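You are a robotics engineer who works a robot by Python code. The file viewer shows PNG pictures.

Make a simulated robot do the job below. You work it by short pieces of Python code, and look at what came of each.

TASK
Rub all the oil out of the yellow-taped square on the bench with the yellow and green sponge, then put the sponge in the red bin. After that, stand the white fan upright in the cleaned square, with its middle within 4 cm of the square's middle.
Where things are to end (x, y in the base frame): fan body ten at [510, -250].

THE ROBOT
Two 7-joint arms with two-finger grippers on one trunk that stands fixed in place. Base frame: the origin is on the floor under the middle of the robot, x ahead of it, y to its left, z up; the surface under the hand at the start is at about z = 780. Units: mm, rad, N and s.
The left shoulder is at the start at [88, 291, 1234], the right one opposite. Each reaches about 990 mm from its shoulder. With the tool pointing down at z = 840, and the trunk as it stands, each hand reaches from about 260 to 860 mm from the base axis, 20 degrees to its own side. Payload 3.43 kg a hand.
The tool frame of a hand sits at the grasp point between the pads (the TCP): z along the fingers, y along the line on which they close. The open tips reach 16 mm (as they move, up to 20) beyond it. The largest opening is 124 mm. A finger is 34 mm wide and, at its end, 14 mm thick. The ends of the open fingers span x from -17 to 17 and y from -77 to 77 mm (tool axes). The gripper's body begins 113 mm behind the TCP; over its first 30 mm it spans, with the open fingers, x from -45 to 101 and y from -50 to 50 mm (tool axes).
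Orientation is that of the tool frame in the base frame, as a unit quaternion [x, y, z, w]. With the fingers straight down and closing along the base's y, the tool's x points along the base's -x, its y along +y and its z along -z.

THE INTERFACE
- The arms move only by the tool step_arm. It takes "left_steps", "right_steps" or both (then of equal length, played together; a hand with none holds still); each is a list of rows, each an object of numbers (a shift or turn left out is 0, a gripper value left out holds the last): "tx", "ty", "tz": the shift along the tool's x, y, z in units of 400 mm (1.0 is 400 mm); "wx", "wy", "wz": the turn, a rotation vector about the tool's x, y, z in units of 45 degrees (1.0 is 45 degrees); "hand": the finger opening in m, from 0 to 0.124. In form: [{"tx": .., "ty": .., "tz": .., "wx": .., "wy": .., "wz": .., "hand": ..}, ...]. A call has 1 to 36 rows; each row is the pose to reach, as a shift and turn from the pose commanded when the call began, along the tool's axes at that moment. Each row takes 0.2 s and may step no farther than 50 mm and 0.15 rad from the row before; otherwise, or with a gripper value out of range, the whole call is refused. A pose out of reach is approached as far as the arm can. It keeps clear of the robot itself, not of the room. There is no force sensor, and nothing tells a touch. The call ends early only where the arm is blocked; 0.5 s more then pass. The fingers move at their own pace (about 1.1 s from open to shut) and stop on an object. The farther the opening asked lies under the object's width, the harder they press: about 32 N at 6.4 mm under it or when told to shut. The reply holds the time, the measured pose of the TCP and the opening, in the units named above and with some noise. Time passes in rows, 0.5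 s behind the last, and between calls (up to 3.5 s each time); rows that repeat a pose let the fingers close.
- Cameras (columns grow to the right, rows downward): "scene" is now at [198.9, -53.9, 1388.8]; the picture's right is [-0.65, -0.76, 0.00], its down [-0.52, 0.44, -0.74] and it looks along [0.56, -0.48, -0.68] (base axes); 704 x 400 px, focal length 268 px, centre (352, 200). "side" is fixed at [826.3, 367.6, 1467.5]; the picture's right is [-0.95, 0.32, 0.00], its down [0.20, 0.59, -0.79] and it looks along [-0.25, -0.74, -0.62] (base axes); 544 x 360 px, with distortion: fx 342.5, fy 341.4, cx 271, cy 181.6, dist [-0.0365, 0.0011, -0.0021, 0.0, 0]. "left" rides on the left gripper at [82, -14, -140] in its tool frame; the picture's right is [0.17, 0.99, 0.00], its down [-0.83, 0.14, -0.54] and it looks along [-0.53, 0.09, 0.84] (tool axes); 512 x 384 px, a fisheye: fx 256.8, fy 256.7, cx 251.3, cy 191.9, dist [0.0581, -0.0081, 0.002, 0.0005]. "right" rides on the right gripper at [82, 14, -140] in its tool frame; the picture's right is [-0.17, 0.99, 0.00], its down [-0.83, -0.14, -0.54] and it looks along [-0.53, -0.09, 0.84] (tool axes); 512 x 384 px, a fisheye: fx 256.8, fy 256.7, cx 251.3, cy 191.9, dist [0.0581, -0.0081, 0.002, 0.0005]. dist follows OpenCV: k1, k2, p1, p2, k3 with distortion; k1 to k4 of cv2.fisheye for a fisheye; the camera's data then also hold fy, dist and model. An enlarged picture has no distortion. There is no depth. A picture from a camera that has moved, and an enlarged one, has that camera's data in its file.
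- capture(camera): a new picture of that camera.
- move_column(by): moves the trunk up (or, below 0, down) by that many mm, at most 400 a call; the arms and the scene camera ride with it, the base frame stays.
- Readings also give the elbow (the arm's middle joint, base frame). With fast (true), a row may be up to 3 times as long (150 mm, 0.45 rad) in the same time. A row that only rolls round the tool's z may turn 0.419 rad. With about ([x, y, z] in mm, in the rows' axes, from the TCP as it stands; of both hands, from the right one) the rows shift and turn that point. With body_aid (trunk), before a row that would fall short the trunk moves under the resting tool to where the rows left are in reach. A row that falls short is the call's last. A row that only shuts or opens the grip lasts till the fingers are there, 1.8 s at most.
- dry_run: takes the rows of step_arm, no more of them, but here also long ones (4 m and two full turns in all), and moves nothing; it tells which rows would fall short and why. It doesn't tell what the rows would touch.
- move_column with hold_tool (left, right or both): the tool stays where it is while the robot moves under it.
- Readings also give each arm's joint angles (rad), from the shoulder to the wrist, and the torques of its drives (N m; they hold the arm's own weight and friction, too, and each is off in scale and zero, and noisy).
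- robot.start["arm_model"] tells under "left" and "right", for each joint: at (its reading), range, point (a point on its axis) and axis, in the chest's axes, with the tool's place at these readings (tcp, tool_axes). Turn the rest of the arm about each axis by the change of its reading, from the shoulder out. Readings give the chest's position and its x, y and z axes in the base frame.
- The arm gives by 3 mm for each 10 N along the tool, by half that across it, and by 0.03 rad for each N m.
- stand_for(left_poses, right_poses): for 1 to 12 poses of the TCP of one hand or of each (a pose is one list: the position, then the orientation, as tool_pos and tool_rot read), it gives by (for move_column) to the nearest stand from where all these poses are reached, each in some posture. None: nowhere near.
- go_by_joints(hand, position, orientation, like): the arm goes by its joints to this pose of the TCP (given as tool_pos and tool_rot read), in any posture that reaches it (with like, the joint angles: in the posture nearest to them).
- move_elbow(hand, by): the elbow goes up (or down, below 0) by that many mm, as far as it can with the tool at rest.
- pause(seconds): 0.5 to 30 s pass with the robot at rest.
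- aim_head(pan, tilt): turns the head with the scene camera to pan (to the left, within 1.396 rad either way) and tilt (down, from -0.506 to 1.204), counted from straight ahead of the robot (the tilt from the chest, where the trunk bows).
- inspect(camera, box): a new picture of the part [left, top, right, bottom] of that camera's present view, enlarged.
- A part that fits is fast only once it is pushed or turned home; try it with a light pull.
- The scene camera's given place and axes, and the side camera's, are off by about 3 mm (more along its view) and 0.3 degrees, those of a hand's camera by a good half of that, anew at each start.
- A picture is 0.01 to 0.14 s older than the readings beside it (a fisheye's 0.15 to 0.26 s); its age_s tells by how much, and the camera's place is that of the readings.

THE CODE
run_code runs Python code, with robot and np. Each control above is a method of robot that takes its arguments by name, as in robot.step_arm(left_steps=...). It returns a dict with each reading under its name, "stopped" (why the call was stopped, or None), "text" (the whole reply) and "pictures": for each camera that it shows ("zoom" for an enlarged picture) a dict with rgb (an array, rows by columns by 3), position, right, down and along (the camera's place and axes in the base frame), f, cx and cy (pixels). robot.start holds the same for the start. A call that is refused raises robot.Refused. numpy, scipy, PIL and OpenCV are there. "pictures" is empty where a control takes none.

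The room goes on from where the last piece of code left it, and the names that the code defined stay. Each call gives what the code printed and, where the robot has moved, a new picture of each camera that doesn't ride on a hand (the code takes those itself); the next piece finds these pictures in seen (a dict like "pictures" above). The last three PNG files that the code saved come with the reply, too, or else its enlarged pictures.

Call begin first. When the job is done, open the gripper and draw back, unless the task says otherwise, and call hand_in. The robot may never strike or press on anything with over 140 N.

Request:
begin()

```text
The code runs in /workdir/runs/start0.
clock: 0.0
left_tool_pos: [432.1, -26.8, 1204.8]
left_tool_rot: [-0.001, 1.0, -0.001, 0.0]
left_width: 124.2
left_joint angles: [2.96, -0.01, -1.676, 1.648, -1.37, 0.827, -3.011]
left_joint torques: [16.77, 7.98, 6.68, -6.59, 0.26, 0.01, -0.03]
left_elbow: [346.3, 251.4, 1519.6]
right_tool_pos: [408.0, -520.8, 1181.4]
right_tool_rot: [-0.001, 1.0, 0.0, 0.001]
right_width: 124.0
right_joint angles: [0.527, 2.271, 0.269, 1.972, -1.459, 0.728, 2.121]
right_joint torques: [11.87, 14.62, 5.63, -8.35, 0.1, 0.35, -0.07]
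right_elbow: [123.9, -578.8, 1490.4]
trunk travel left (down, up): [-389.0, 202.0]
chest position: [70.5, -0.1, 1243.6]
chest axes: [[0.8532, 0.0002, -0.5216], [-0.0002, 1.0, 0.0], [0.5216, 0.0001, 0.8532]]
head pan, tilt: [-0.707, 0.745]
at 0 s; pictures: scene, side
```

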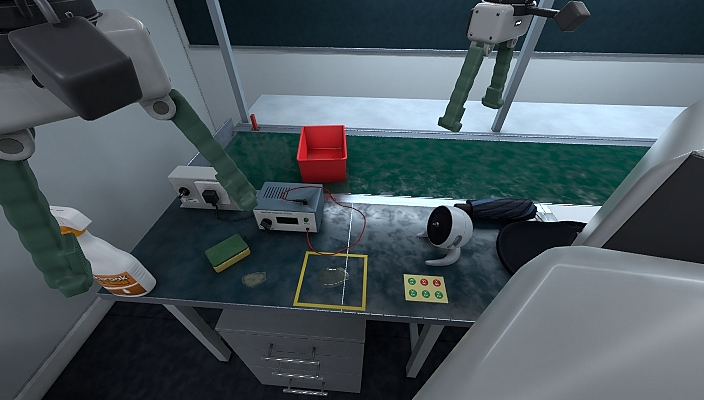

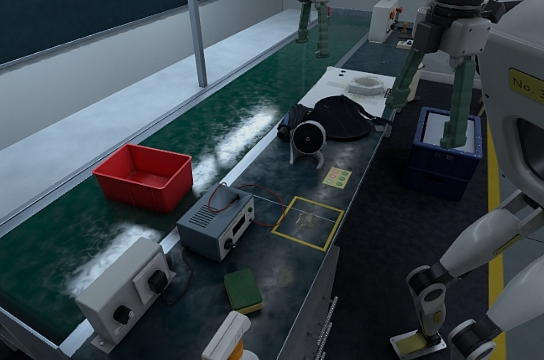

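```python
print(robot.start.keys())
print(robot.start['text'] if 'text' in robot.start else '')
for k,v in robot.start['pictures'].items():
    print(k,{a:b for a,b in v.items() if a!='rgb'})
print(robot.start['arm_model'])
from PIL import Image
def save(p,name):
    Image.fromarray(np.asarray(p['rgb']).astype(np.uint8)).save(name)
r=robot.inspect(camera='scene',box=[190,210,390,330]); z1=r['pictures']['zoom']; print({a:b for a,b in z1.items() if a!='rgb'}, z1['rgb'].shape)
r=robot.inspect(camera='scene',box=[390,180,530,310]); z2=r['pictures']['zoom']
r=robot.inspect(camera='side',box=[200,170,380,330]); z3=r['pictures']['zoom']
```

```text
dict_keys(['stopped', 'text', 'clock', 'left_tool_pos', 'left_tool_rot', 'left_width', 'left_joint angles', 'left_joint torques', 'left_elbow', 'right_tool_pos', 'right_tool_rot', 'right_width', 'right_joint angles', 'right_joint torques', 'right_elbow', 'trunk travel left (down, up)', 'chest position', 'chest axes', 'head pan, tilt', 'pictures', 'arm_model'])
clock: 0.0
left_tool_pos: [432.1, -26.8, 1204.8]
left_tool_rot: [-0.001, 1.0, -0.001, 0.0]
left_width: 124.2
left_joint angles: [2.96, -0.01, -1.676, 1.648, -1.37, 0.827, -3.011]
left_joint torques: [16.77, 7.98, 6.68, -6.59, 0.26, 0.01, -0.03]
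left_elbow: [346.3, 251.4, 1519.6]
right_tool_pos: [408.0, -520.8, 1181.4]
right_tool_rot: [-0.001, 1.0, 0.0, 0.001]
right_width: 124.0
right_joint angles: [0.527, 2.271, 0.269, 1.972, -1.459, 0.728, 2.121]
right_joint torques: [11.87, 14.62, 5.63, -8.35, 0.1, 0.35, -0.07]
right_elbow: [123.9, -578.8, 1490.4]
trunk travel left (down, up): [-389.0, 202.0]
chest position: [70.5, -0.1, 1243.6]
chest axes: [[0.8532, 0.0002, -0.5216], [-0.0002, 1.0, 0.0], [0.5216, 0.0001, 0.8532]]
head pan, tilt: [-0.707, 0.745]
scene {'position': array([ 198.9,  -53.9, 1388.8]), 'right': array([-0.6493, -0.7605,  0.    ]), 'down': array([-0.5155,  0.4402, -0.7352]), 'along': array([ 0.5591, -0.4774, -0.6779]), 'f': 267.6, 'cx': 352.0, 'cy': 200.0, 'age_s': 0.094}
right {'position': array([ 326.2, -504.7, 1319.8]), 'right': array([1.668e-01, 9.860e-01, 7.000e-04]), 'down': array([ 0.8306, -0.1409,  0.5388]), 'along': array([ 0.5314, -0.0893, -0.8425]), 'f': 256.8, 'cx': 251.3, 'cy': 191.9, 'fy': 256.7, 'dist': array([ 0.0581, -0.0081,  0.002 ,  0.0005]), 'model': 'fisheye', 'age_s': 0.212}
left {'position': array([ 349.6,  -41.9, 1346.3]), 'right': array([-0.1688,  0.9856, -0.0029]), 'down': array([0.8297, 0.1437, 0.5395]), 'along': array([ 0.5321,  0.0887, -0.842 ]), 'f': 256.8, 'cx': 251.3, 'cy': 191.9, 'fy': 256.7, 'dist': array([ 0.0581, -0.0081,  0.002 ,  0.0005]), 'model': 'fisheye', 'age_s': 0.224}
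side {'position': array([ 826.3,  367.6, 1467.5]), 'right': array([-0.9465,  0.3227,  0.    ]), 'down': array([ 0.1996,  0.5854, -0.7858]), 'along': array([-0.2536, -0.7438, -0.6185]), 'f': 342.5, 'cx': 271.0, 'cy': 181.6, 'fy': 341.4, 'dist': array([-0.0365,  0.0011, -0.0021,  0.    ,  0.    ]), 'model': 'radial', 'age_s': 0.12}
{'left': {'at': [2.96008, -0.0096, -1.67482, 1.64811, -1.36956, 0.82729, -3.00999], 'range': [[-1.15192, 2.96706], [-0.40143, 2.56563], [-2.56563, 2.56563], [0.03491, 2.51327], [-1.46608, 1.46608], [-2.00713, 2.00713], [-3.00197, 3.00197]], 'point': [[20.0, 216.0, 0.0], [20.0, 291.0, 0.0], [40.8, 289.9, 113.5], [92.7, 255.3, 377.6], [122.4, -19.9, 380.4], [200.8, -27.6, 364.6], [229.5, -27.7, 317.7]], 'axis': [[0.0, -1.0, 0.0], [-0.9836, 0.0, 0.1806], [-0.1806, 0.0096, -0.9835], [0.9784, 0.1039, -0.1786], [-0.1878, 0.0864, -0.9784], [0.1111, 0.9916, 0.0662], [-0.5223, 0.0016, 0.8528]], 'slides': [False, False, False, False, False, False, False], 'tcp': [328.7, -28.0, 155.7], 'tool_axes': [[-0.8528, -0.0019, -0.5223], [-0.0008, 1.0, -0.0023], [0.5223, -0.0016, -0.8528]]}, 'right': {'at': [0.52761, 2.27137, 0.26896, 1.97187, -1.45892, 0.72728, 2.12058], 'range': [[-1.15192, 2.96706], [-0.40143, 2.56563], [-2.56563, 2.56563], [0.03491, 2.51327], [-1.46608, 1.46608], [-2.00713, 2.00713], [-3.00197, 3.00197]], 'point': [[20.0, -216.1, 0.0], [20.0, -291.0, 0.0], [-17.5, -379.2, 64.3], [-81.5, -579.6, 235.6], [137.9, -474.7, 367.8], [193.0, -520.1, 331.2], [221.7, -520.1, 284.3]], 'axis': [[0.0, -1.0, 0.0], [-0.864, 0.0, -0.5035], [-0.3246, -0.7644, 0.557], [-0.6006, 0.6215, 0.5029], [-0.0136, -0.6369, 0.7709], [0.7273, 0.5227, 0.4447], [0.5216, 0.0, -0.8532]], 'slides': [False, False, False, False, False, False, False], 'tcp': [320.8, -520.1, 122.2],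 'tool_axes': [[-0.8532, -0.0003, -0.5216], [-0.0003, 1.0, -0.0001], [0.5216, 0.0, -0.8532]]}}
{'position': array([ 198.9,  -53.9, 1388.8]), 'right': array([-0.6493, -0.7605,  0.    ]), 'down': array([-0.5155,  0.4402, -0.7352]), 'along': array([ 0.5591, -0.4774, -0.6779]), 'f': 891.9, 'cx': 558.7, 'cy': -33.3, 'age_s': 0.094} (400, 704, 3)
at 0 s; pictures: 002_zoom.png, 003_zoom.png, 004_zoom.png
```

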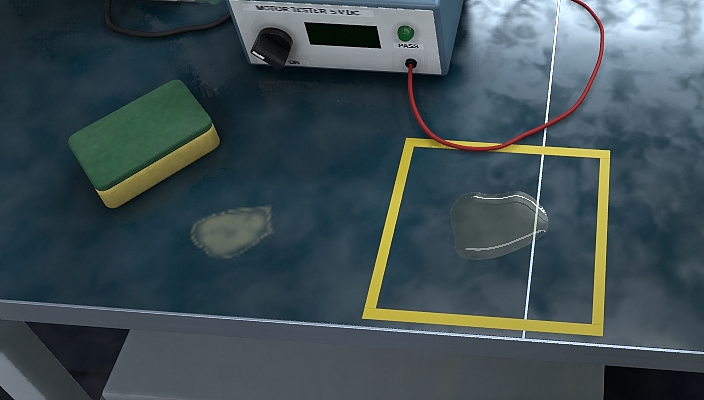

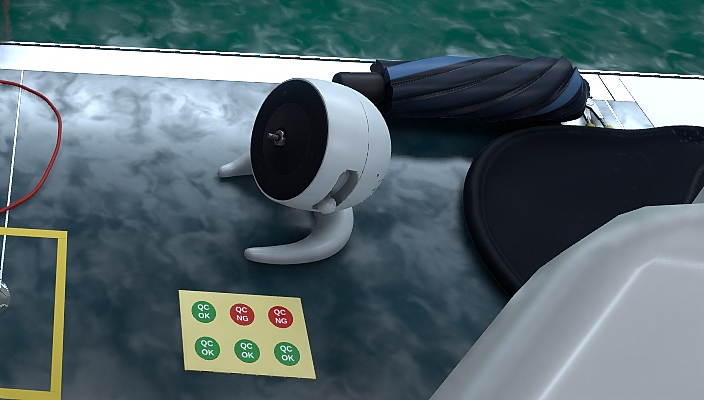

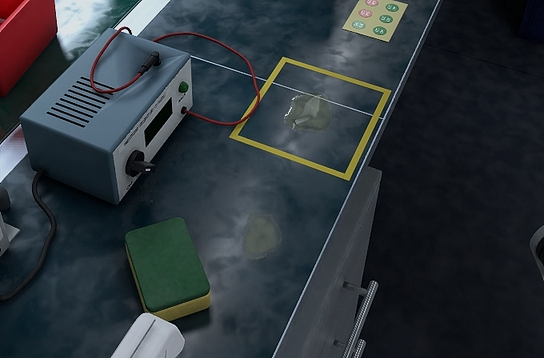

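```python
import cv2
from scipy.spatial.transform import Rotation as R
def ray(p,u,v):
    f=p['f']; fy=p.get('fy',f); m=p.get('model',None)
    K=np.array([[f,0,p['cx']],[0,fy,p['cy']],[0,0,1.]])
    pt=np.array([[[u,v]]],float)
    if m=='fisheye': x,y=cv2.fisheye.undistortPoints(pt,K,np.array(p['dist'],float))[0,0]
    elif m=='radial': x,y=cv2.undistortPoints(pt,K,np.array(p['dist'],float))[0,0]
    else: x,y=(u-p['cx'])/f,(v-p['cy'])/fy
    d=x*np.array(p['right'])+y*np.array(p['down'])+np.array(p['along'])
    return np.array(p['position'],float),d/np.linalg.norm(d)
def onz(p,u,v,z):
    o,d=ray(p,u,v); return o+d*(z-o[2])/d[2]
def tri(*obs):
    A=np.zeros((3,3));b=np.zeros(3);rs=[]
    for p,u,v in obs:
        o,d=ray(p,u,v); M=np.eye(3)-np.outer(d,d);A+=M;b+=M@o;rs.append((o,M))
    X=np.linalg.solve(A,b)
    return X.round(1),[round(float(np.linalg.norm(M@(X-o))),1) for o,M in rs]
def proj(p,X):
    X=np.atleast_2d(np.array(X,float))-p['position']
    c=np.stack([X@p['right'],X@p['down'],X@p['along']],1)
    f=p['f']; fy=p.get('fy',f); m=p.get('model',None)
    K=np.array([[f,0,p['cx']],[0,fy,p['cy']],[0,0,1.]])
    if m=='fisheye': return cv2.fisheye.projectPoints(c[None],np.zeros(3),np.zeros(3),K,np.array(p['dist'],float))[0][0]
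    d=np.array(p['dist'],float) if m=='radial' else np.zeros(5)
    return cv2.projectPoints(c,np.zeros(3),np.zeros(3),K,d)[0][:,0]
np.set_printoptions(suppress=True,precision=2,linewidth=150)
print('sq far-left',tri((z1,407,138),(z3,230,137)))
print('sq far-right',tri((z1,610,151),(z3,283,57)))
print('sq near-right',tri((z1,603,335),(z3,391,91)))
print('sq near-left',tri((z1,363,318),(z3,349,180)))
print('sponge top corners')
print(tri((z1,178,79),(z3,183,216)))
print(tri((z1,213,124),(z3,210,290)))
print(tri((z1,178,79),(z3,124,234)))
print(tri((z1,213,124),(z3,183,216)))
print(tri((z1,101,192),(z3,210,292)))
print(tri((z1,67,141),(z3,146,314)))
for u,v in [(451,215),(490,192),(549,220),(470,260)]: print(onz(z1,u,v,780))
S=robot.start['pictures']
for c in ('left','right'): save(S[c],c+'.png')
```

```text
sq far-left (array([ 617.8, -246.1,  784.7]), [2.4, 2.4])
sq far-right (array([ 499.3, -364.4,  785.6]), [2.2, 2.2])
sq near-right (array([ 390.3, -256.3,  784.7]), [3.1, 3.1])
sq near-left (array([ 508.9, -137.5,  784. ]), [2.5, 2.5])
sponge top corners
(array([ 721.6, -110.2,  854.3]), [13.6, 13.6])
(array([714.6, -98.6, 776.3]), [39.8, 39.8])
(array([ 774.7, -125.7,  812.3]), [1.4, 1.4])
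(array([ 710.6, -127.4,  813.2]), [1.6, 1.6])
(array([710.1, -36.1, 807.6]), [2.0, 2.0])
(array([774.7, -33. , 807.9]), [1.6, 1.6])
[ 539.66 -235.33  780.  ]
[ 536.49 -270.76  780.  ]
[ 487.1  -290.16  780.  ]
[ 499.54 -224.03  780.  ]
at 0 s; pictures: left.png, right.png
```

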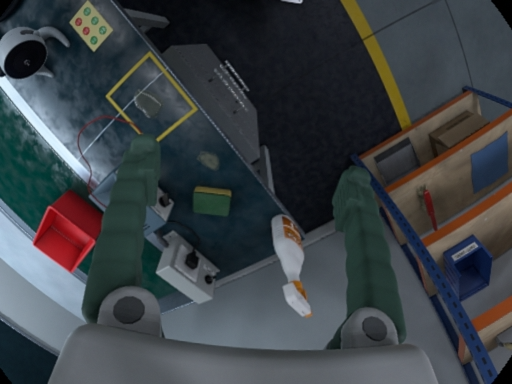

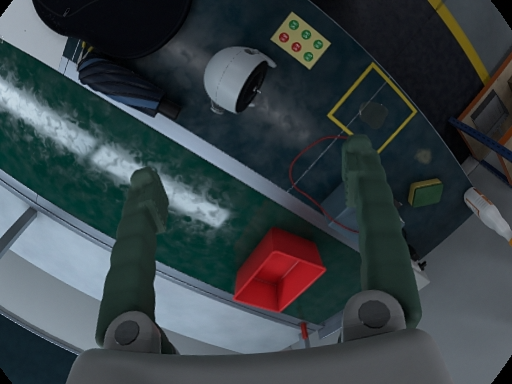

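```python
a1=robot.inspect(camera='scene',box=[240,110,400,270])['pictures']['zoom']
a2=robot.inspect(camera='side',box=[80,120,300,270])['pictures']['zoom']
a3=robot.inspect(camera='side',box=[265,100,355,180])['pictures']['zoom']
```

```text
at 0 s; pictures: 005_zoom.png, 006_zoom.png, 007_zoom.png
```

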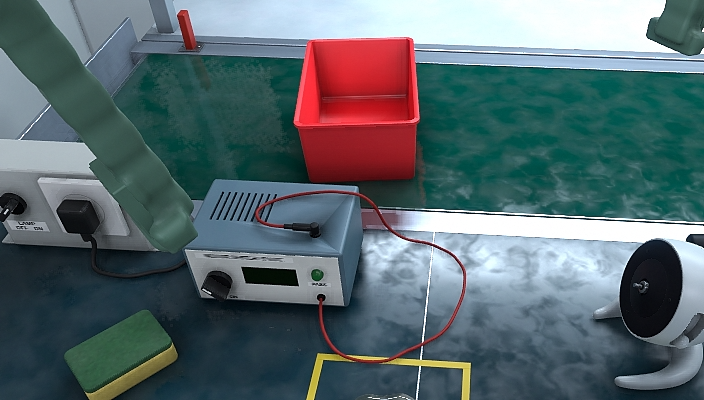

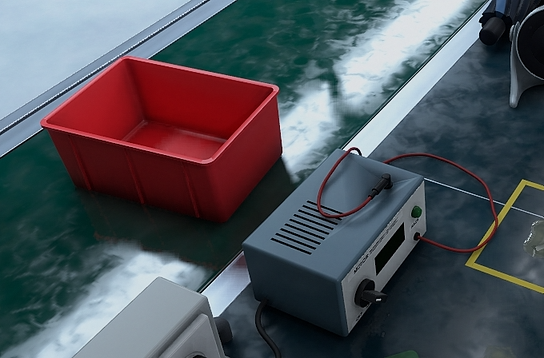

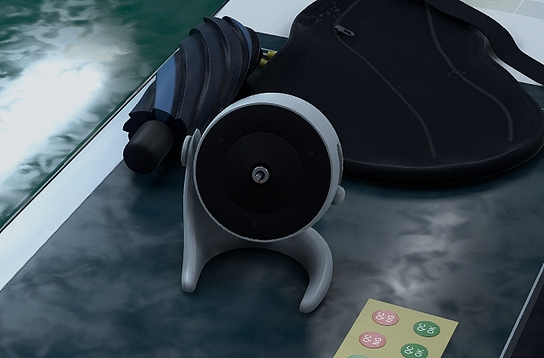

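```python
b1=robot.inspect(camera='right',box=[185,30,305,130])['pictures']['zoom']
b2=robot.inspect(camera='right',box=[280,50,450,220])['pictures']['zoom']
b3=robot.inspect(camera='left',box=[70,40,250,230])['pictures']['zoom']
```

```text
at 0 s; pictures: 008_zoom.png, 009_zoom.png, 010_zoom.png
```

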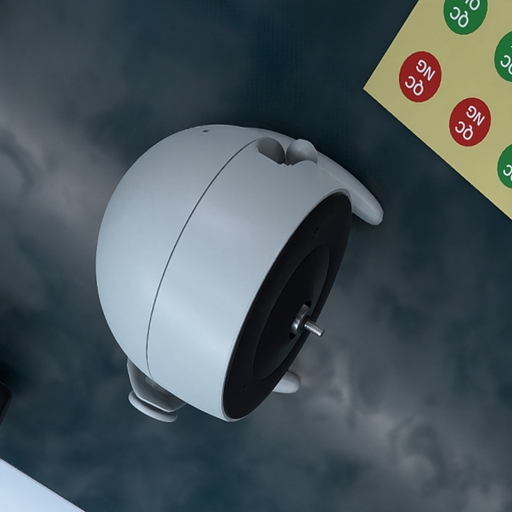

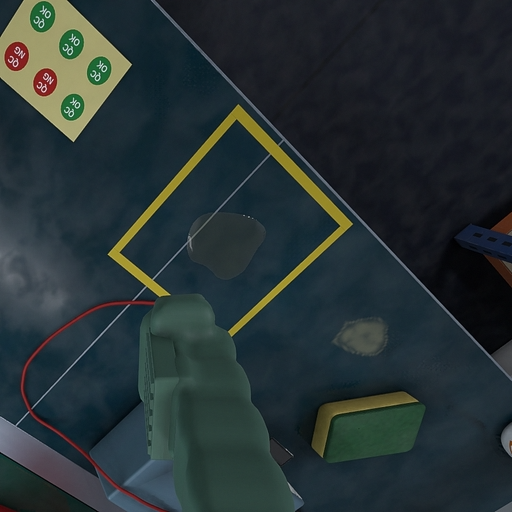

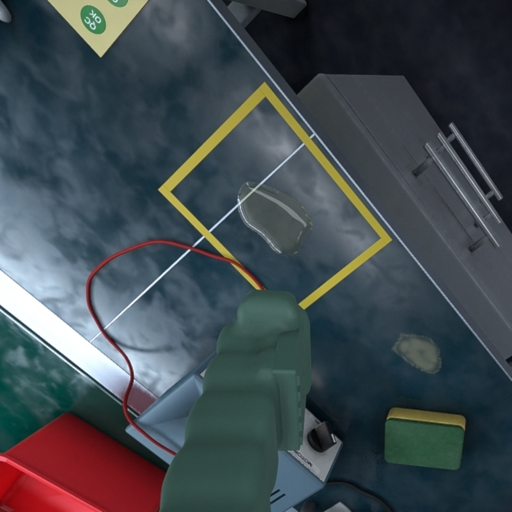

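```python
print('bin rim')
print(tri((a1,294,125),(a2,209,163)))
print(tri((a1,420,122),(a2,279,88)))
print(tri((a1,412,38),(a2,126,56)))
print(tri((a1,307,40),(a2,41,124)))
print('bin bottom',tri((a1,310,183),(a2,224,224)),tri((a1,415,179),(a2,282,157)))
print('square')
print(tri((z1,407,138),(z3,230,137)))
print(tri((z1,610,151),(z3,283,57),(b2,108,254),(b3,158,190)))
print(tri((z1,603,335),(z3,391,91),(b2,238,105),(b3,265,82)))
print(tri((z1,363,318),(z3,349,180),(b2,353,224),(b3,393,239)))
print('fan shaft',tri((z2,270,136),(a3,260,177),(b1,322,333)))
print('fan shaft base',tri((z2,279,137),(a3,260,173),(b1,300,322)))
print('foot near',tri((z2,246,254),(a3,306,309),(b1,380,220)))
print('foot far',tri((z2,220,174),(a3,189,289),(b1,298,383)))
print('knob',tri((z2,326,206),(a3,339,196),(b1,301,151)))
print('tester top',tri((a1,184,250),(a2,342,278)),tri((a1,345,253),(a2,423,178)))
print('lead socket',tri((z1,411,64),(a2,418,238)))
print('oil from b2')
for u,v in [(188,240),(200,215),(220,211),(258,217),(265,237),(245,270),(225,279),(200,264)]: print(onz(b2,u,v,782))
# lead
for (u,v) in [(411,110),(440,143),(480,149),(520,138),(570,110),(602,50)]:
    o,d=ray(z1,u,v)
    print([ (z,proj(z3,o+d*(z-o[2])/d[2])[0].round(0).tolist()) for z in (785,795,805,815)], onz(z1,u,v,790))
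```

```text
bin rim
(array([ 874.1, -392.3,  890.1]), [0.7, 0.7])
(array([ 776.1, -525.4,  886.3]), [1.1, 1.1])
(array([ 960.9, -663. ,  890.1]), [0.5, 0.5])
(array([1058.6, -531. ,  892.1]), [0.9, 0.9])
bin bottom (array([ 875.5, -402.7,  786. ]), [0.7, 0.7]) (array([ 788.8, -524. ,  779.2]), [3.8, 3.8])
square
(array([ 617.8, -246.1,  784.7]), [2.4, 2.4])
(array([ 499.4, -365.7,  784.1]), [2.2, 2.4, 1.4, 1.1])
(array([ 390.3, -256.7,  783.4]), [3.3, 2.9, 0.8, 1.0])
(array([ 508.9, -137.2,  783. ]), [3.1, 2.1, 0.9, 1.7])
fan shaft (array([ 407.8, -500.5,  890.4]), [1.9, 2.5, 1.2])
fan shaft base (array([ 403.4, -508.9,  887.3]), [2.2, 1.8, 1.5])
foot near (array([ 379.7, -463.7,  790.5]), [2.3, 3.0, 1.5])
foot far (array([ 451.4, -516.8,  789.3]), [2.1, 1.3, 1.3])
knob (array([ 343.2, -498. ,  862.9]), [3.5, 3.0, 2.1])
tester top (array([ 766.4, -184.1,  876.1]), [0.1, 0.1]) (array([ 647.7, -312. ,  873.5]), [3.7, 3.7])
lead socket (array([ 664. , -283.7,  808.3]), [2.7, 2.7])
oil from b2
[ 498.15 -290.27  782.  ]
[ 476.53 -280.91  782.  ]
[ 475.99 -262.8   782.  ]
[ 487.47 -227.04  782.  ]
[ 507.58 -217.8   782.  ]
[ 537.29 -232.52  782.  ]
[ 543.31 -251.    782.  ]
[ 523.76 -276.9   782.  ]
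[(785, [205.0, 128.0]), (795, [212.0, 123.0]), (805, [218.0, 118.0]), (815, [225.0, 113.0])] [ 638.06 -265.08  790.  ]
[(785, [239.0, 121.0]), (795, [245.0, 116.0]), (805, [251.0, 110.0]), (815, [257.0, 105.0])] [ 594.32 -264.24  790.  ]
[(785, [252.0, 105.0]), (795, [258.0, 100.0]), (805, [264.0, 95.0]), (815, [270.0, 90.0])] [ 568.39 -285.5   790.  ]
[(785, [253.0, 87.0]), (795, [259.0, 82.0]), (805, [264.0, 78.0]), (815, [270.0, 73.0])] [ 555.84 -316.97  790.  ]
[(785, [244.0, 62.0]), (795, [249.0, 58.0]), (805, [255.0, 54.0]), (815, [260.0, 50.0])] [ 550.98 -367.06  790.  ]
[(785, [206.0, 38.0]), (795, [212.0, 34.0]), (805, [218.0, 30.0]), (815, [223.0, 27.0])] [ 583.44 -433.45  790.  ]
at 0 s; pictures: none, as the robot has not moved
```

```python
from scipy.optimize import least_squares
AM=robot.start['arm_model']
last=robot.start
def fk(h,q,st=None,full=False):
    st=st or last
    m=AM[h]; Rm=np.eye(3); t=np.zeros(3); pts=[]
    for i in range(7):
        a=np.array(m['axis'][i]); a=a/np.linalg.norm(a); p=np.array(m['point'][i])
        pts.append(Rm@p+t)
        Ri=R.from_rotvec(a*(q[i]-m['at'][i])).as_matrix()
        t=t+Rm@(p-Ri@p); Rm=Rm@Ri
    C=np.array(st['chest axes']).T; c=np.array(st['chest position'])
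    P=c+C@(Rm@np.array(m['tcp'])+t); Ro=C@Rm@np.array(m['tool_axes']).T
    if full: return P,Ro,[c+C@x for x in pts]
    return P,Ro
def ik(h,P,Ro,q0,st=None,w=0.3):
    rg=np.array(AM[h]['range']); lo=rg[:,0]+0.05; hi=rg[:,1]-0.05
    q0=np.clip(q0,lo+1e-3,hi-1e-3)
    def f(q):
        p,r=fk(h,q,st); return np.r_[p-P,200*R.from_matrix(r@Ro.T).as_rotvec(),w*(q-q0)]
    s=least_squares(f,q0,bounds=(lo,hi)); return s.x,np.linalg.norm(s.fun[:6])
R0=np.array([[-1,0,0],[0,1,0],[0,0,-1.]]).T
def ori(yaw,tilt=0,tdir=0):
    # yaw in deg about base z; tilt: fingers lean toward heading tdir
    ax=np.array([np.sin(np.radians(tdir)),-np.cos(np.radians(tdir)),0])
    return R.from_rotvec(ax*np.radians(tilt)).as_matrix()@R.from_euler('z',yaw,degrees=True).as_matrix()@R0
def quat(Ro): return R.from_matrix(Ro).as_quat().tolist()
print(fk('right',robot.start['right_joint angles']))
print(ori(0,30,0)[:,2])
q0=np.array(robot.start['right_joint angles'])
for name,P,Ro in [('sp-90',[742,-80,808],ori(-90)),('sp+90',[742,-80,808],ori(90)),('sq-45',[505,-251,808],ori(-45)),('sq135',[505,-251,808],ori(135)),('bin',[870,-495,840],ori(-35,30,-35)),('bin135',[870,-495,840],ori(145,30,-35)),('bin55',[870,-495,840],ori(55,30,-35))]:
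    q,e=ik('right',np.array(P),Ro,q0); print(name,q,round(e,1),fk('right',q,full=True)[2][3])
    print('  ',robot.stand_for(right_poses=[list(P)+quat(Ro)])['text'])
```

```text
(array([ 407.88, -519.94, 1180.24]), array([[-1., -0., -0.],
       [-0.,  1.,  0.],
       [ 0.,  0., -1.]]))
[ 0.5   0.   -0.87]
sp-90 [-1.1   2.52  1.39  1.36 -0.84  0.14  2.95] 252.9 [ 416.52 -490.82 1201.  ]
   by: -100.0
sp+90 [-1.1   2.52  1.32  1.6  -0.74 -0.09  0.92] 146.0 [ 416.09 -491.19 1198.95]
   by: -100.0
sq-45 [-1.1   2.47  1.34  1.58 -1.3   0.18  2.95] 89.6 [ 406.52 -506.34 1200.4 ]
   by: 0.0
sq135 [-0.98  2.52  1.17  1.93 -1.2  -0.1   0.49] 0.0 [ 417.09 -492.47 1234.58]
   by: 0.0
bin [-1.1   2.52  1.28  0.92 -0.79 -0.26  2.45] 39.6 [ 415.79 -491.48 1197.72]
   by: -300.0
bin135 [-1.1   2.52  1.28  0.92 -0.79 -0.26 -0.69] 39.6 [ 415.79 -491.48 1197.72]
   by: -300.0
bin55 [-1.1   2.52  1.28  0.92 -0.79 -0.26  0.88] 39.6 [ 415.79 -491.48 1197.72]
   by: -300.0
at 0 s; pictures: scene, side
```

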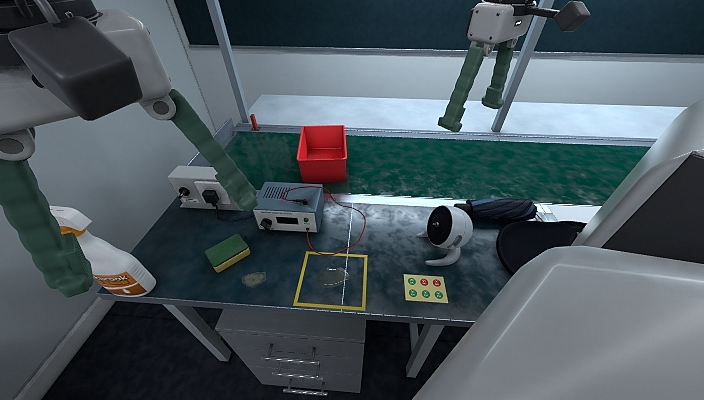

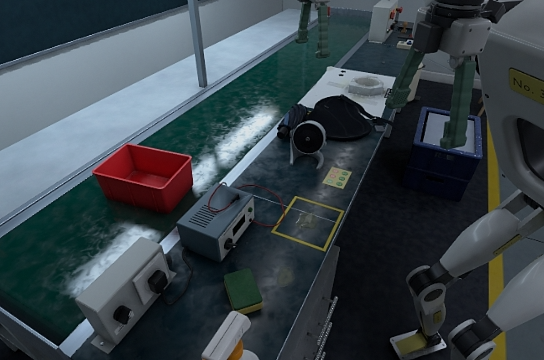

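```python
rng=np.random.default_rng(0)
def stz(dz,st=None):
    st=st or last
    return {'chest axes':st['chest axes'],'chest position':np.array(st['chest position'])+[0,0,dz]}
def ikall(h,P,Ro,st=None,n=25):
    rg=np.array(AM[h]['range']); mid=rg.mean(1); half=(rg[:,1]-rg[:,0])/2; out=[]
    for i in range(n):
        q=rng.uniform(rg[:,0],rg[:,1])
        def f(q):
            p,r=fk(h,q,st); return np.r_[p-P,200*R.from_matrix(r@Ro.T).as_rotvec(),3*((q-mid)/half)**3]
        s=least_squares(f,q,bounds=(rg[:,0],rg[:,1]),max_nfev=60)
        e=np.linalg.norm(s.fun[:6])
        if e<3 and not any(np.abs(s.x-o).max()<0.3 for o in out): out.append(s.x)
    return out
import time;t=time.time()
for dz in (-100,-200):
  for name,P,Ro in [('sp-90',[742,-80,808],ori(-90)),('sq-45',[505,-251,808],ori(-45)),('bin',[870,-495,840],ori(-35,30,-35))]:
    for q in ikall('right',np.array(P),Ro,stz(dz),10): print(dz,name,q,fk('right',q,stz(dz),full=True)[2][3])
print(time.time()-t)
```

```text
-100 sp-90 [ 2.24 -0.34  2.54  0.46  1.16  0.87 -0.25] [ 456.59 -178.42 1149.8 ]
-100 sp-90 [ 2.31 -0.23 -2.53  0.65 -0.98  0.88 -2.07] [ 456.1  -184.26 1176.91]
-100 bin [ 2.12 -0.03  1.64  0.5   1.01  0.12 -1.48] [ 473.11 -313.23 1129.35]
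-100 bin [ 1.7   0.37 -0.28  0.71 -0.72 -1.3   1.23] [ 430.62 -422.78 1014.39]
-200 sp-90 [ 1.99 -0.37 -0.47  0.25  1.3  -2.01  0.72] [ 442.44 -139.62 1017.06]
-200 sp-90 [ 2.12 -0.2   0.12  0.03 -1.23 -1.7   3.  ] [ 465.22 -216.87 1064.98]
-200 sp-90 [ 2.47 -0.25 -2.57  0.65 -1.06  1.04 -2.13] [ 443.1  -177.88 1132.79]
-200 bin [ 1.83  0.34 -0.16  0.72 -0.8  -1.49  1.2 ] [ 445.44 -416.24  959.67]
-200 bin [ 1.78  0.19 -0.17  0.75  0.72 -1.51 -0.19] [ 455.7  -357.96  937.54]
-200 bin [ 2.31 -0.01  1.82  0.53  1.06  0.33 -1.63] [ 467.47 -318.44 1096.99]
4.839154243469238
at 0 s; pictures: none, as the robot has not moved
```

```python
L=S['left']
print('rack foot',onz(L,362,160,0),onz(L,470,95,0), 'bottle base',onz(L,285,225,782),'top',tri((L,298,300),(S['scene'],65,215)))
print('wall',onz(L,320,235,0),onz(L,230,280,782))
for P,Ro in [([742,-80,808],ori(-90)),([742,-80,900],ori(-90)),([505,-251,808],ori(-45)),([870,-495,840],ori(-35,30,-35)),([870,-495,860],ori(-35,40,-35)),([870,-495,860],ori(-35,20,-35)),([870,-495,950],ori(-35,30,-35)),([390,-530,880],ori(-45))]:
    print(P,robot.stand_for(right_poses=[list(P)+quat(Ro)])['text'])
def ikall(h,P,Ro,st=None,n=25):
    rg=np.array(AM[h]['range']); mid=rg.mean(1); half=(rg[:,1]-rg[:,0])/2; out=[]
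    for i in range(n):
        q=rng.uniform(rg[:,0],rg[:,1])
        def f(q):
            p,r=fk(h,q,st); return np.r_[p-P,200*R.from_matrix(r@Ro.T).as_rotvec(),5*((q-mid)/half)**3]
        s=least_squares(f,q,bounds=(rg[:,0],rg[:,1]),max_nfev=200)
        e=np.linalg.norm(s.fun[:6])
        if e<3 and not any(np.abs(s.x-o).max()<0.3 for o in out): out.append(s.x)
    return out
for q in ikall('right',np.array([505,-251,808]),ori(-45),stz(-100),20): print(q,fk('right',q,stz(-100),full=True)[2][3])
```

```text
rack foot [858.72 723.6    0.  ] [ 255.6  1328.21    0.  ] bottle base [801.04 132.   782.  ] top (array([ 731. ,  106.1, 1079.8]), [3.8, 3.8])
wall [1479.1   648.95    0.  ] [1080.25    5.94  782.  ]
[742, -80, 808] by: -100.0
[742, -80, 900] by: 0.0
[505, -251, 808] by: 0.0
[870, -495, 840] by: -300.0
[870, -495, 860] by: -300.0
[870, -495, 860] by: -300.0
[870, -495, 950] by: -200.0
[390, -530, 880] by: 0.0
[-0.61  2.56  0.97  2.05 -1.1   0.14 -2.53] [ 401.72 -481.71 1251.95]
[ 2.47  0.62 -2.07  2.04 -1.18  0.12 -2.55] [ 403.15 -490.63 1231.79]
at 0 s; pictures: scene, side
```

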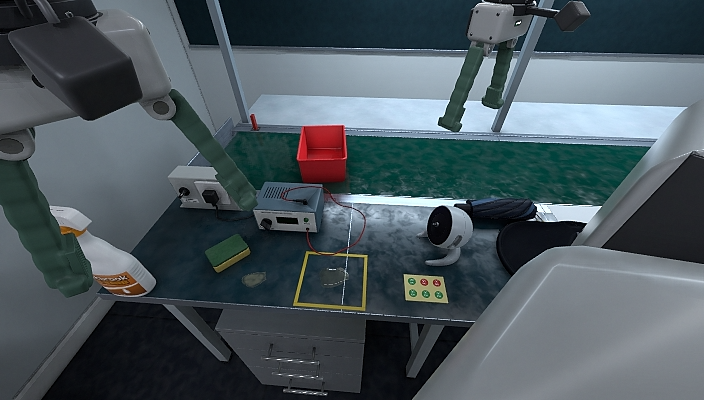

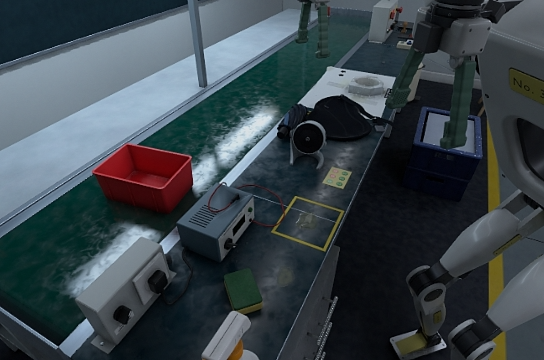

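```python
cmd={}
def sync(st=None,hands=('left','right')):
    st=st or last
    for h in hands: cmd[h]=(np.array(st[h+'_tool_pos'],float),R.from_quat(st[h+'_tool_rot']).as_matrix())
sync()
def upd(r):
    global last
    if 'chest position' in r: last=r
    return r
def show(r=None,h='right'):
    r=r or last
    print('stopped',r['stopped'],'| pos',r[h+'_tool_pos'],'rot',r[h+'_tool_rot'],'w',r[h+'_width'],'\n  q',r[h+'_joint angles'],'tq',r[h+'_joint torques'],'elbow',r[h+'_elbow'],'chest',r['chest position'],'t',r['clock'])
def path(h,wps,step=30,rstep=0.1):
    P,Ro=cmd[h]; out=[]
    for w in wps:
        P2=np.array(w[0],float); R2=Ro if len(w)<2 or w[1] is None else w[1]
        rv=R.from_matrix(R2@Ro.T).as_rotvec()
        n=max(1,int(np.ceil(np.linalg.norm(P2-P)/step-1e-6)),int(np.ceil(np.linalg.norm(rv)/rstep-1e-6)))
        for i in range(1,n+1): out.append((P+(P2-P)*i/n,R.from_rotvec(rv*i/n).as_matrix()@Ro))
        P,Ro=P2,R2
    return out
def torows(h,poses,hand=None):
    P,Ro=cmd[h]; rows=[]
    for p,r in poses:
        t=Ro.T@(p-P)/400; w=R.from_matrix(Ro.T@r).as_rotvec()/(np.pi/4)
        d=dict(tx=t[0],ty=t[1],tz=t[2],wx=w[0],wy=w[1],wz=w[2]); d={k:float(v) for k,v in d.items()}
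        if hand is not None: d['hand']=hand
        rows.append(d)
    return rows
def dry(h,wps,step=40,rstep=0.14):
    ps=path(h,wps,step,rstep)
    if len(ps)>36: ps=[ps[int(round(i))] for i in np.linspace(0,len(ps)-1,36)]
    r=robot.dry_run(**{h+'_steps':torows(h,ps)}); print(r['text']); return r
def move(h,wps,step=30,rstep=0.1,hand=None,quiet=False,**kw):
    ps=path(h,wps,step,rstep)
    while ps:
        ch,ps=ps[:36],ps[36:]
        r=upd(robot.step_arm(**{h+'_steps':torows(h,ch,hand)},**kw))
        err=np.linalg.norm(np.array(r[h+'_tool_pos'])-ch[-1][0])
        if r['stopped'] or err>20:
            print('STOP',r['text']); sync(r,(h,)); return r
        cmd[h]=ch[-1]
    if not quiet: show(r,h)
    return r
def grip(h,w,n=1):
    r=upd(robot.step_arm(**{h+'_steps':[{'hand':w}]*n})); show(r,h); return r
dry('left',[([360,300,1205],ori(0))])
dry('left',[([360,300,1205],ori(40))])
dry('left',[([360,300,1205],ori(-40))])
```

```text
left hand would fall short: row 6, 7, 8, 9 (row 6: joint 1, 5, 7 at its end (1 is at the shoulder); short by 38.0 mm and 0.0 rad; another posture of the arm reaches the last pose; with body_aid the robot looks for a place from which the rows are in reach)
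left hand would fall short: row 6, 7, 8, 9 (row 6: joint 1, 5 at its end (1 is at the shoulder); short by 37.0 mm and 0.07 rad; another posture of the arm reaches the last pose; with body_aid the robot looks for a place from which the rows are in reach)
left hand would fall short: row 1, 2, 3, 4, 5, 6, 7, 8, 9 (row 1: joint 1, 7 at its end (1 is at the shoulder); short by 25.0 mm and 0.052 rad; another posture of the arm reaches the last pose; with body_aid the robot looks for a place from which the rows are in reach)
at 0 s; pictures: scene, side
```

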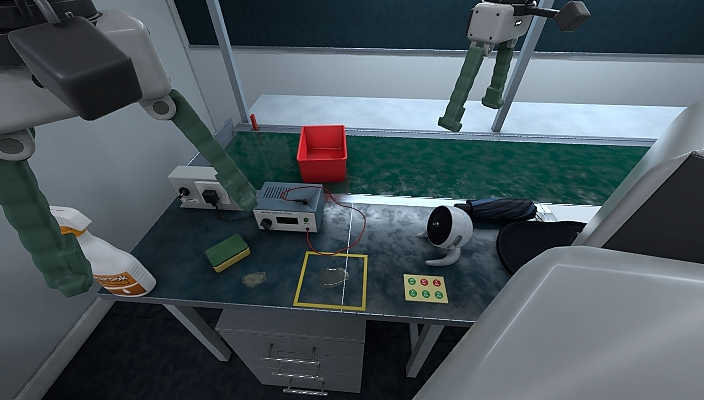

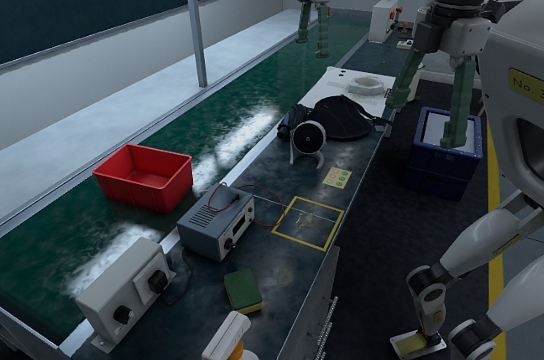

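```python
for P,y in [([430,300,1100],30),([420,330,1050],30),([400,330,1000],40),([470,300,1150],30)]:
    print(P,y); dry('left',[(P,ori(y))])
```

```text
[430, 300, 1100] 30
every row is in reach
[420, 330, 1050] 30
every row is in reach
[400, 330, 1000] 40
every row is in reach
[470, 300, 1150] 30
left hand would fall short: row 9 (row 9: joint 1, 5 at its end (1 is at the shoulder); short by 37.0 mm and 0.052 rad; another posture of the arm reaches the last pose; with body_aid the robot looks for a place from which the rows are in reach)
at 0 s; pictures: scene, side
```

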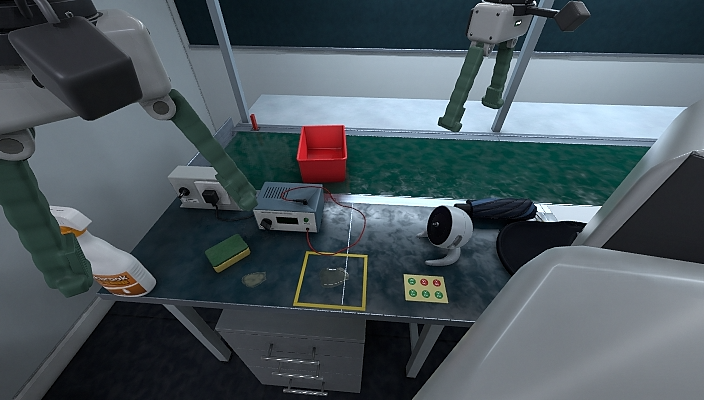

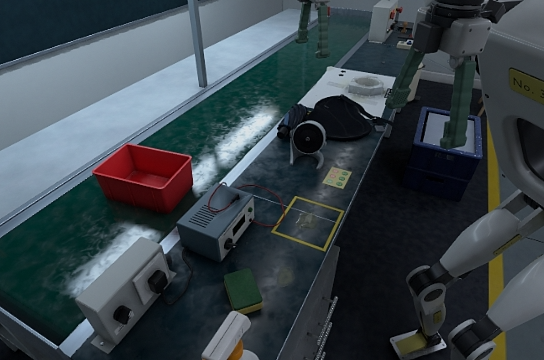

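```python
move('left',[([420,330,1050],ori(30))])
r=upd(robot.move_column(by=-100)); print(r['text']); sync()
```

```text
stopped None | pos [418.8, 327.1, 1052.0] rot [-0.258, 0.966, 0.0, 0.0] w 124.2 
  q [2.85, 0.918, -1.97, 2.354, -1.41, 0.44, -2.806] tq [14.35, -6.07, 7.56, -4.25, 0.15, -0.08, -0.03] elbow [287.8, 582.5, 1396.7] chest [69.7, -0.2, 1244.1] t 3.2
clock: 5.0
left_tool_pos: [420.5, 328.7, 950.7]
left_tool_rot: [-0.258, 0.966, 0.0, -0.001]
left_width: 124.2
left_joint angles: [2.861, 0.956, -1.874, 2.41, -1.459, 0.429, -2.77]
left_joint torques: [13.87, -6.1, 7.23, -4.08, 0.36, -0.08, -0.04]
left_elbow: [304.2, 586.9, 1283.7]
right_tool_pos: [407.3, -520.2, 1081.3]
right_tool_rot: [-0.001, 1.0, -0.001, 0.0]
right_width: 124.0
right_joint angles: [0.67, 2.251, 0.234, 2.03, -1.463, 0.721, 2.14]
right_joint torques: [10.22, 14.45, 5.71, -8.4, 0.19, 0.21, -0.01]
right_elbow: [122.4, -586.3, 1390.6]
trunk travel left (down, up): [-289.0, 302.0]
chest position: [87.3, -0.4, 1151.2]
chest axes: [[0.8081, 0.0, -0.5891], [0.0, 1.0, 0.0], [0.5891, 0.0, 0.8081]]
head pan, tilt: [-0.707, 0.745]
at 5 s; pictures: scene, side
```

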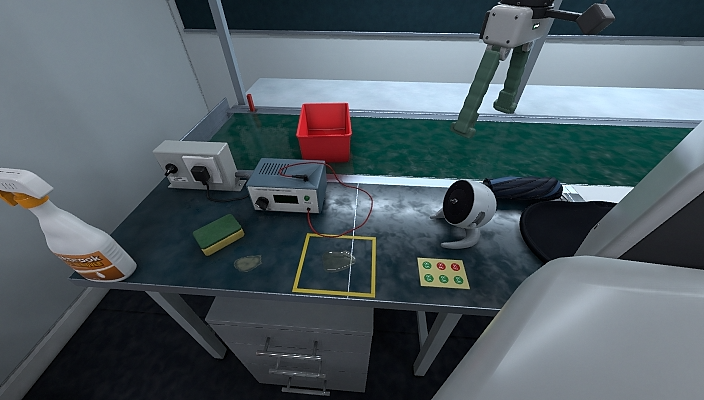

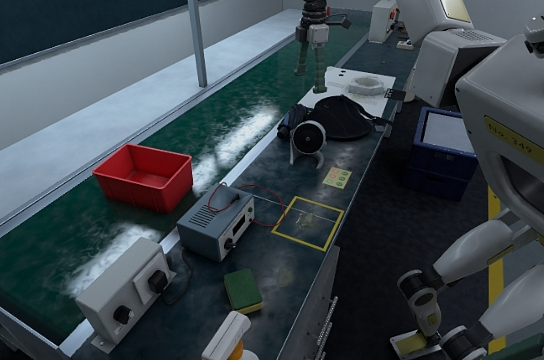

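```python
c1=robot.capture(camera='right')['pictures']['right']; save(c1,'c1.png')
f1=robot.inspect(camera='scene',box=[415,165,515,260])['pictures']['zoom']; save(f1,'f1.png')
uv=proj(c1,[385,-530,870])[0]; print(uv)
f2=robot.inspect(camera='right',box=[int(uv[0]-70),max(0,int(uv[1]-70)),int(uv[0]+70),int(uv[1]+70)])['pictures']['zoom']; save(f2,'f2.png')
for name,P,Ro in [('sp-90',[742,-80,808],ori(-90)),('sp90',[742,-80,808],ori(90)),('sq-45',[505,-251,808],ori(-45)),('sq135',[505,-251,808],ori(135))]:
    for q in ikall('right',np.array(P),Ro,None,25): print(name,q,fk('right',q,full=True)[2][3])
```

```text
[241.7   91.26]
sp-90 [ 1.6  -0.23 -0.37  0.97  0.47 -1.98  1.53] [ 426.53 -192.81  952.29]
sp-90 [ 2.39 -0.17 -2.36  0.74 -1.09  0.72 -2.13] [ 476.31 -203.18 1187.47]
sp-90 [ 2.28 -0.4   2.22  0.43  1.36  0.59 -0.07] [ 468.07 -164.62 1149.39]
sp90 [ 1.97 -0.2  -0.02  0.23 -1.42 -1.59  0.05] [ 477.67 -214.86 1082.67]
sp90 [ 2.31 -0.4   2.32  0.49  1.3   0.67  3.  ] [ 467.15 -162.65 1155.87]
sp90 [ 2.2  -0.29  2.21  0.12  1.47  0.64 -3.  ] [ 479.44 -205.85 1118.66]
sp90 [ 1.58 -0.24 -0.32  0.99  0.32 -1.98 -1.49] [ 423.53 -191.67  947.81]
sp90 [ 2.37 -0.17 -2.32  0.7  -1.14  0.69  0.97] [ 476.66 -201.91 1182.11]
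sq-45 [-0.54  2.54  0.98  2.1  -1.1   0.11 -2.5 ] [ 416.73 -487.06 1252.08]
sq-45 [ 2.52  0.64 -2.04  2.09 -1.2   0.09 -2.51] [ 417.9  -497.06 1228.51]
sq135 [-0.55  2.53  1.    2.1  -1.12  0.11  0.64] [ 416.83 -488.65 1248.95]
sq135 [ 2.51  0.64 -2.03  2.09 -1.22  0.08  0.63] [ 417.97 -498.4  1225.09]
at 5 s; pictures: c1.png, f1.png, f2.png
```

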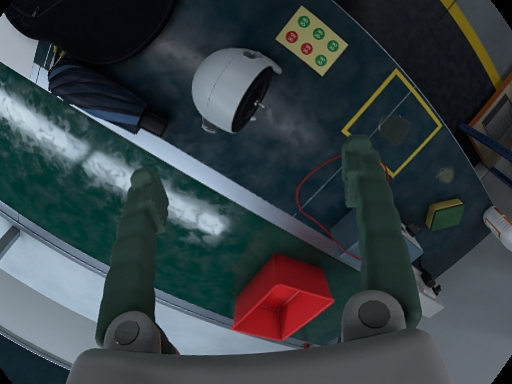

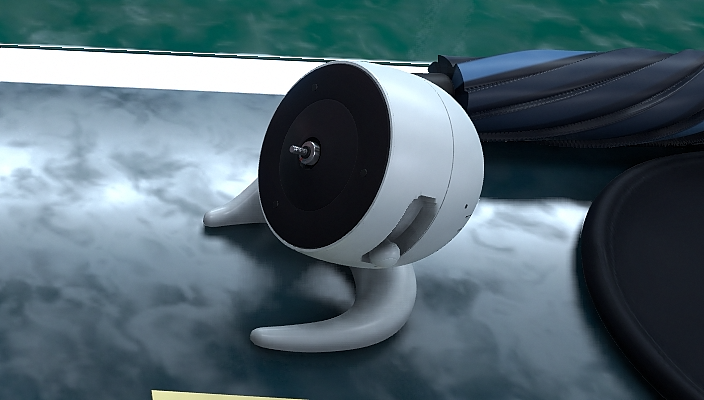

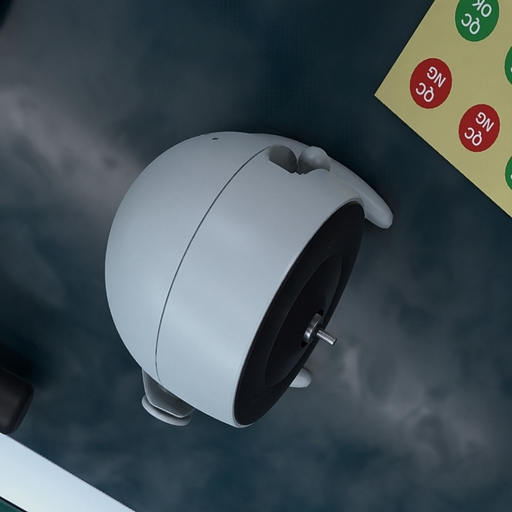

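```python
P=np.array([560,-300,1080]); Ro=ori(100)
q,e=ik('right',P,Ro,np.array([2.6,0.5,-2.0,1.6,-1.2,0.4,0.9])); print(q,e)
qa=np.array(last['right_joint angles'])
for s in np.linspace(0,1,9):
    p,r_,pts=fk('right',qa+(q-qa)*s,full=True); print(p,r_[:,2],pts[3])
```

```text
[ 2.92  0.75 -1.91  1.83 -1.42  0.55  0.91] 50.032561949806556
[ 406.89 -520.44 1081.66] [-0. -0. -1.] [ 124.71 -585.81 1388.36]
[ 392.96 -546.58 1051.79] [ 0.1   0.19 -0.98] [  76.75 -630.9  1321.43]
[ 402.22 -536.16 1011.1 ] [ 0.16  0.38 -0.91] [  68.37 -661.26 1244.64]
[ 432.03 -494.33  978.81] [ 0.16  0.53 -0.83] [  98.96 -675.56 1178.12]
[ 470.01 -432.49  965.54] [ 0.11  0.62 -0.77] [ 158.42 -673.6  1139.12]
[ 503.77 -366.04  970.56] [ 0.03  0.64 -0.77] [ 229.92 -656.24 1137.89]
[ 528.67 -311.28  987.06] [-0.02  0.56 -0.83] [ 294.16 -625.22 1175.5 ]
[ 548.69 -281.87 1011.3 ] [-0.02  0.4  -0.92] [ 334.03 -582.88 1244.19]
[ 569.37 -285.76 1048.93] [ 0.07  0.16 -0.98] [ 338.21 -531.83 1329.65]
at 5 s; pictures: none, as the robot has not moved
```

```python
qs,e=ik('right',np.array([450,-480,1200]),ori(0),qa); print(qs,e)
for P in ([660,-260,1060],[680,-200,1050],[660,-200,1020]):
    q,e=ik('right',np.array(P),ori(100),np.array([2.7,0.3,-2.0,1.3,-1.2,0.6,0.9])); print(P,q,e)
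q,e=ik('right',np.array([680,-200,1050]),ori(100),np.array([2.7,0.3,-2.0,1.3,-1.2,0.6,0.9]))
for s in np.linspace(0,1,9):
    p,r_,pts=fk('right',qs+(q-qs)*s,full=True); print(p,r_[:,2],pts[3])
dry('right',[([450,-480,1200],ori(0))])
```

```text
[ 0.63  2.52  0.29  1.79 -1.42  0.97  2.06] 17.525066558058
[660, -260, 1060] [ 2.92  0.32 -2.21  1.31 -1.42  0.74  0.65] 2.7161172558025872
[680, -200, 1050] [ 2.86  0.17 -2.2   1.17 -1.42  0.78  0.67] 0.0007575302225437753
[660, -200, 1020] [ 2.83  0.26 -2.11  1.34 -1.39  0.66  0.8 ] 0.00020625315273552124
[ 448.62 -479.22 1191.56] [ 0.07  0.03 -1.  ] [ 133.   -509.34 1456.81]
[ 421.76 -568.97 1154.57] [ 0.23  0.3  -0.93] [  69.43 -597.68 1372.09]
[ 428.46 -593.04 1072.35] [ 0.31  0.55 -0.78] [  62.54 -655.36 1261.73]
[ 474.98 -545.87  991.91] [ 0.26  0.74 -0.62] [ 116.12 -676.63 1162.61]
[ 536.02 -446.56  945.77] [ 0.1   0.85 -0.52] [ 212.51 -660.39 1106.93]
[ 583.23 -331.63  935.53] [-0.1   0.83 -0.54] [ 319.74 -610.01 1110.94]
[ 611.85 -239.99  946.29] [-0.24  0.68 -0.7 ] [ 403.61 -532.36 1170.28]
[ 640.03 -196.34  976.18] [-0.21  0.38 -0.9 ] [ 439.27 -436.3  1263.29]
[ 680. -200. 1050.] [ 0.  0. -1.] [ 418.18 -331.16 1359.6 ]
right hand would fall short: row 4 (row 4: joint 2, 5 at its end (1 is at the shoulder); short by 13.0 mm and 0.0 rad; the last pose is in reach with the trunk moved by 50.0 mm; with body_aid the robot looks for a place from which the rows are in reach)
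at 5 s; pictures: scene, side
```

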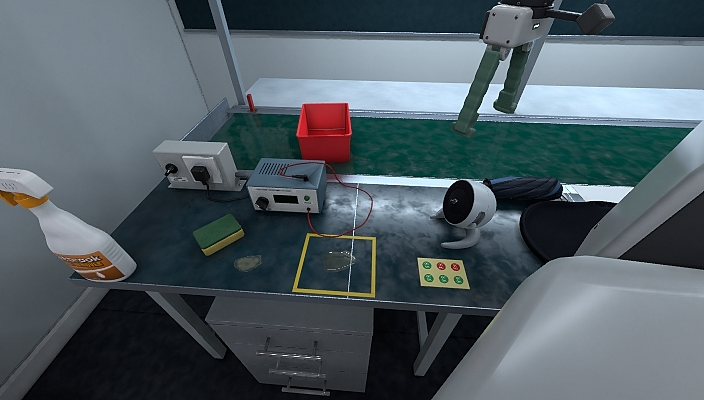

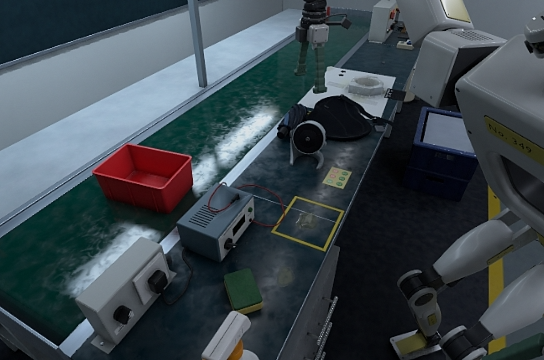

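```python
r=upd(robot.move_column(by=200)); show(); sync()
qa=np.array(last['right_joint angles'])
best=None
for P in ([600,-300,1200],[560,-330,1170],[620,-260,1200]):
    q,e=ik('right',np.array(P),ori(100),np.array([2.7,0.5,-2.0,1.5,-1.2,0.6,0.9])); print(P,q,e)
    print('  min z',min(fk('right',qa+(q-qa)*s)[0][2] for s in np.linspace(0,1,11)))
```

```text
stopped None | pos [408.2, -520.2, 1279.3] rot [-0.001, 1.0, 0.001, 0.001] w 124.0 
  q [0.337, 2.316, 0.253, 1.923, -1.388, 0.737, 2.126] tq [13.57, 14.42, 5.7, -8.71, 0.06, 0.43, -0.03] elbow [118.8, -568.5, 1597.5] chest [48.2, 0.1, 1344.2] t 8.1
[600, -300, 1200] [ 2.67  0.49 -2.19  1.52 -1.34  0.6   0.74] 0.00018576261982853327
  min z 1092.4543130847994
[560, -330, 1170] [ 2.68  0.63 -2.18  1.73 -1.32  0.51  0.81] 0.00016177029122734827
  min z 1090.70151674115
[620, -260, 1200] [ 2.64  0.38 -2.18  1.42 -1.33  0.64  0.76] 0.00032941941995622925
  min z 1087.4245371578877
at 8 s; pictures: scene, side
```

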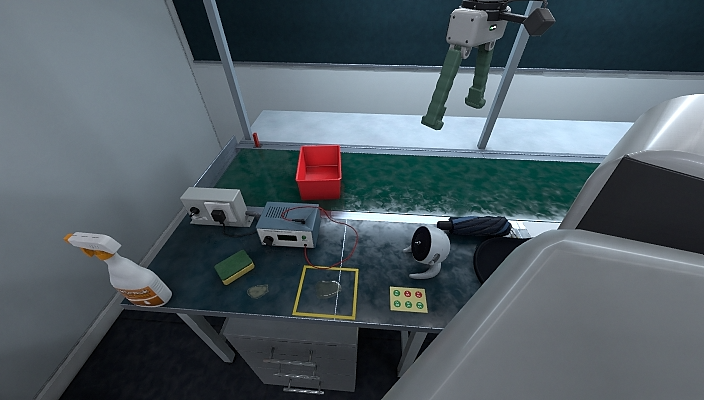

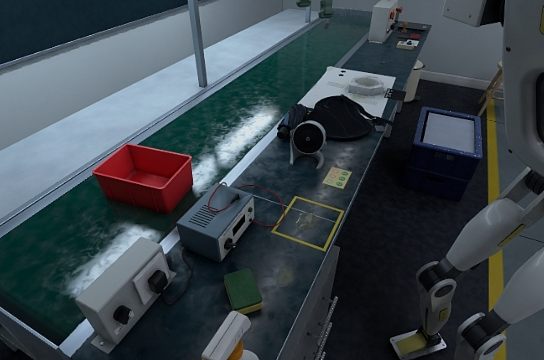

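```python
P=[600,-300,1200]
q,e=ik('right',np.array(P),ori(100),np.array([2.7,0.5,-2.0,1.5,-1.2,0.6,0.9]))
try:
    r=upd(robot.go_by_joints(hand='right',position=P,orientation=quat(ori(100)),like=q.tolist())); show(); sync()
except robot.Refused as ex: print(ex)
```

```text
stopped None | pos [600.7, -299.3, 1199.6] rot [0.766, -0.643, 0.002, -0.001] w 124.0 
  q [2.655, 0.494, -2.169, 1.52, -1.36, 0.586, 0.735] tq [28.35, -2.53, 5.94, -7.67, 0.09, 0.42, -0.08] elbow [351.8, -449.1, 1541.5] chest [48.3, 0.9, 1346.9] t 16.4
at 16 s; pictures: scene, side
```

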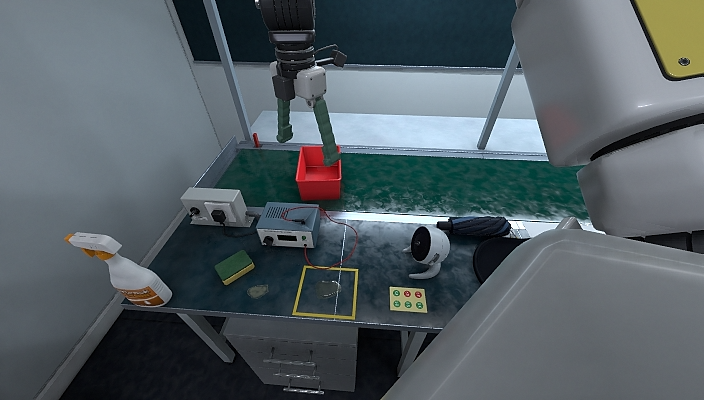

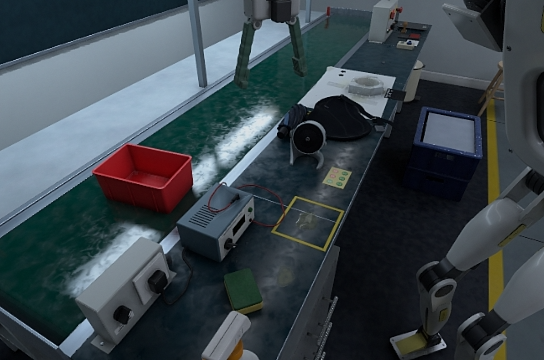

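```python
r=upd(robot.move_column(by=-210)); show(); sync()
dry('right',[([742,-80,930],ori(90)),([742,-80,805],ori(90))])
```

```text
stopped None | pos [599.1, -300.0, 990.4] rot [0.767, -0.642, 0.003, 0.002] w 124.0 
  q [2.841, 0.599, -2.018, 1.688, -1.457, 0.499, 0.824] tq [25.79, -3.07, 6.7, -6.54, 0.18, 0.27, -0.05] elbow [384.2, -484.6, 1319.9] chest [88.4, -0.3, 1144.1] t 19.6
right hand would fall short: row 6, 7, 8, 9, 10, 11 (row 6: the arm would meet the robot's body; short by 4.0 mm and 0.0 rad; another posture of the arm reaches the last pose; with body_aid the robot looks for a place from which the rows are in reach)
at 20 s; pictures: scene, side
```

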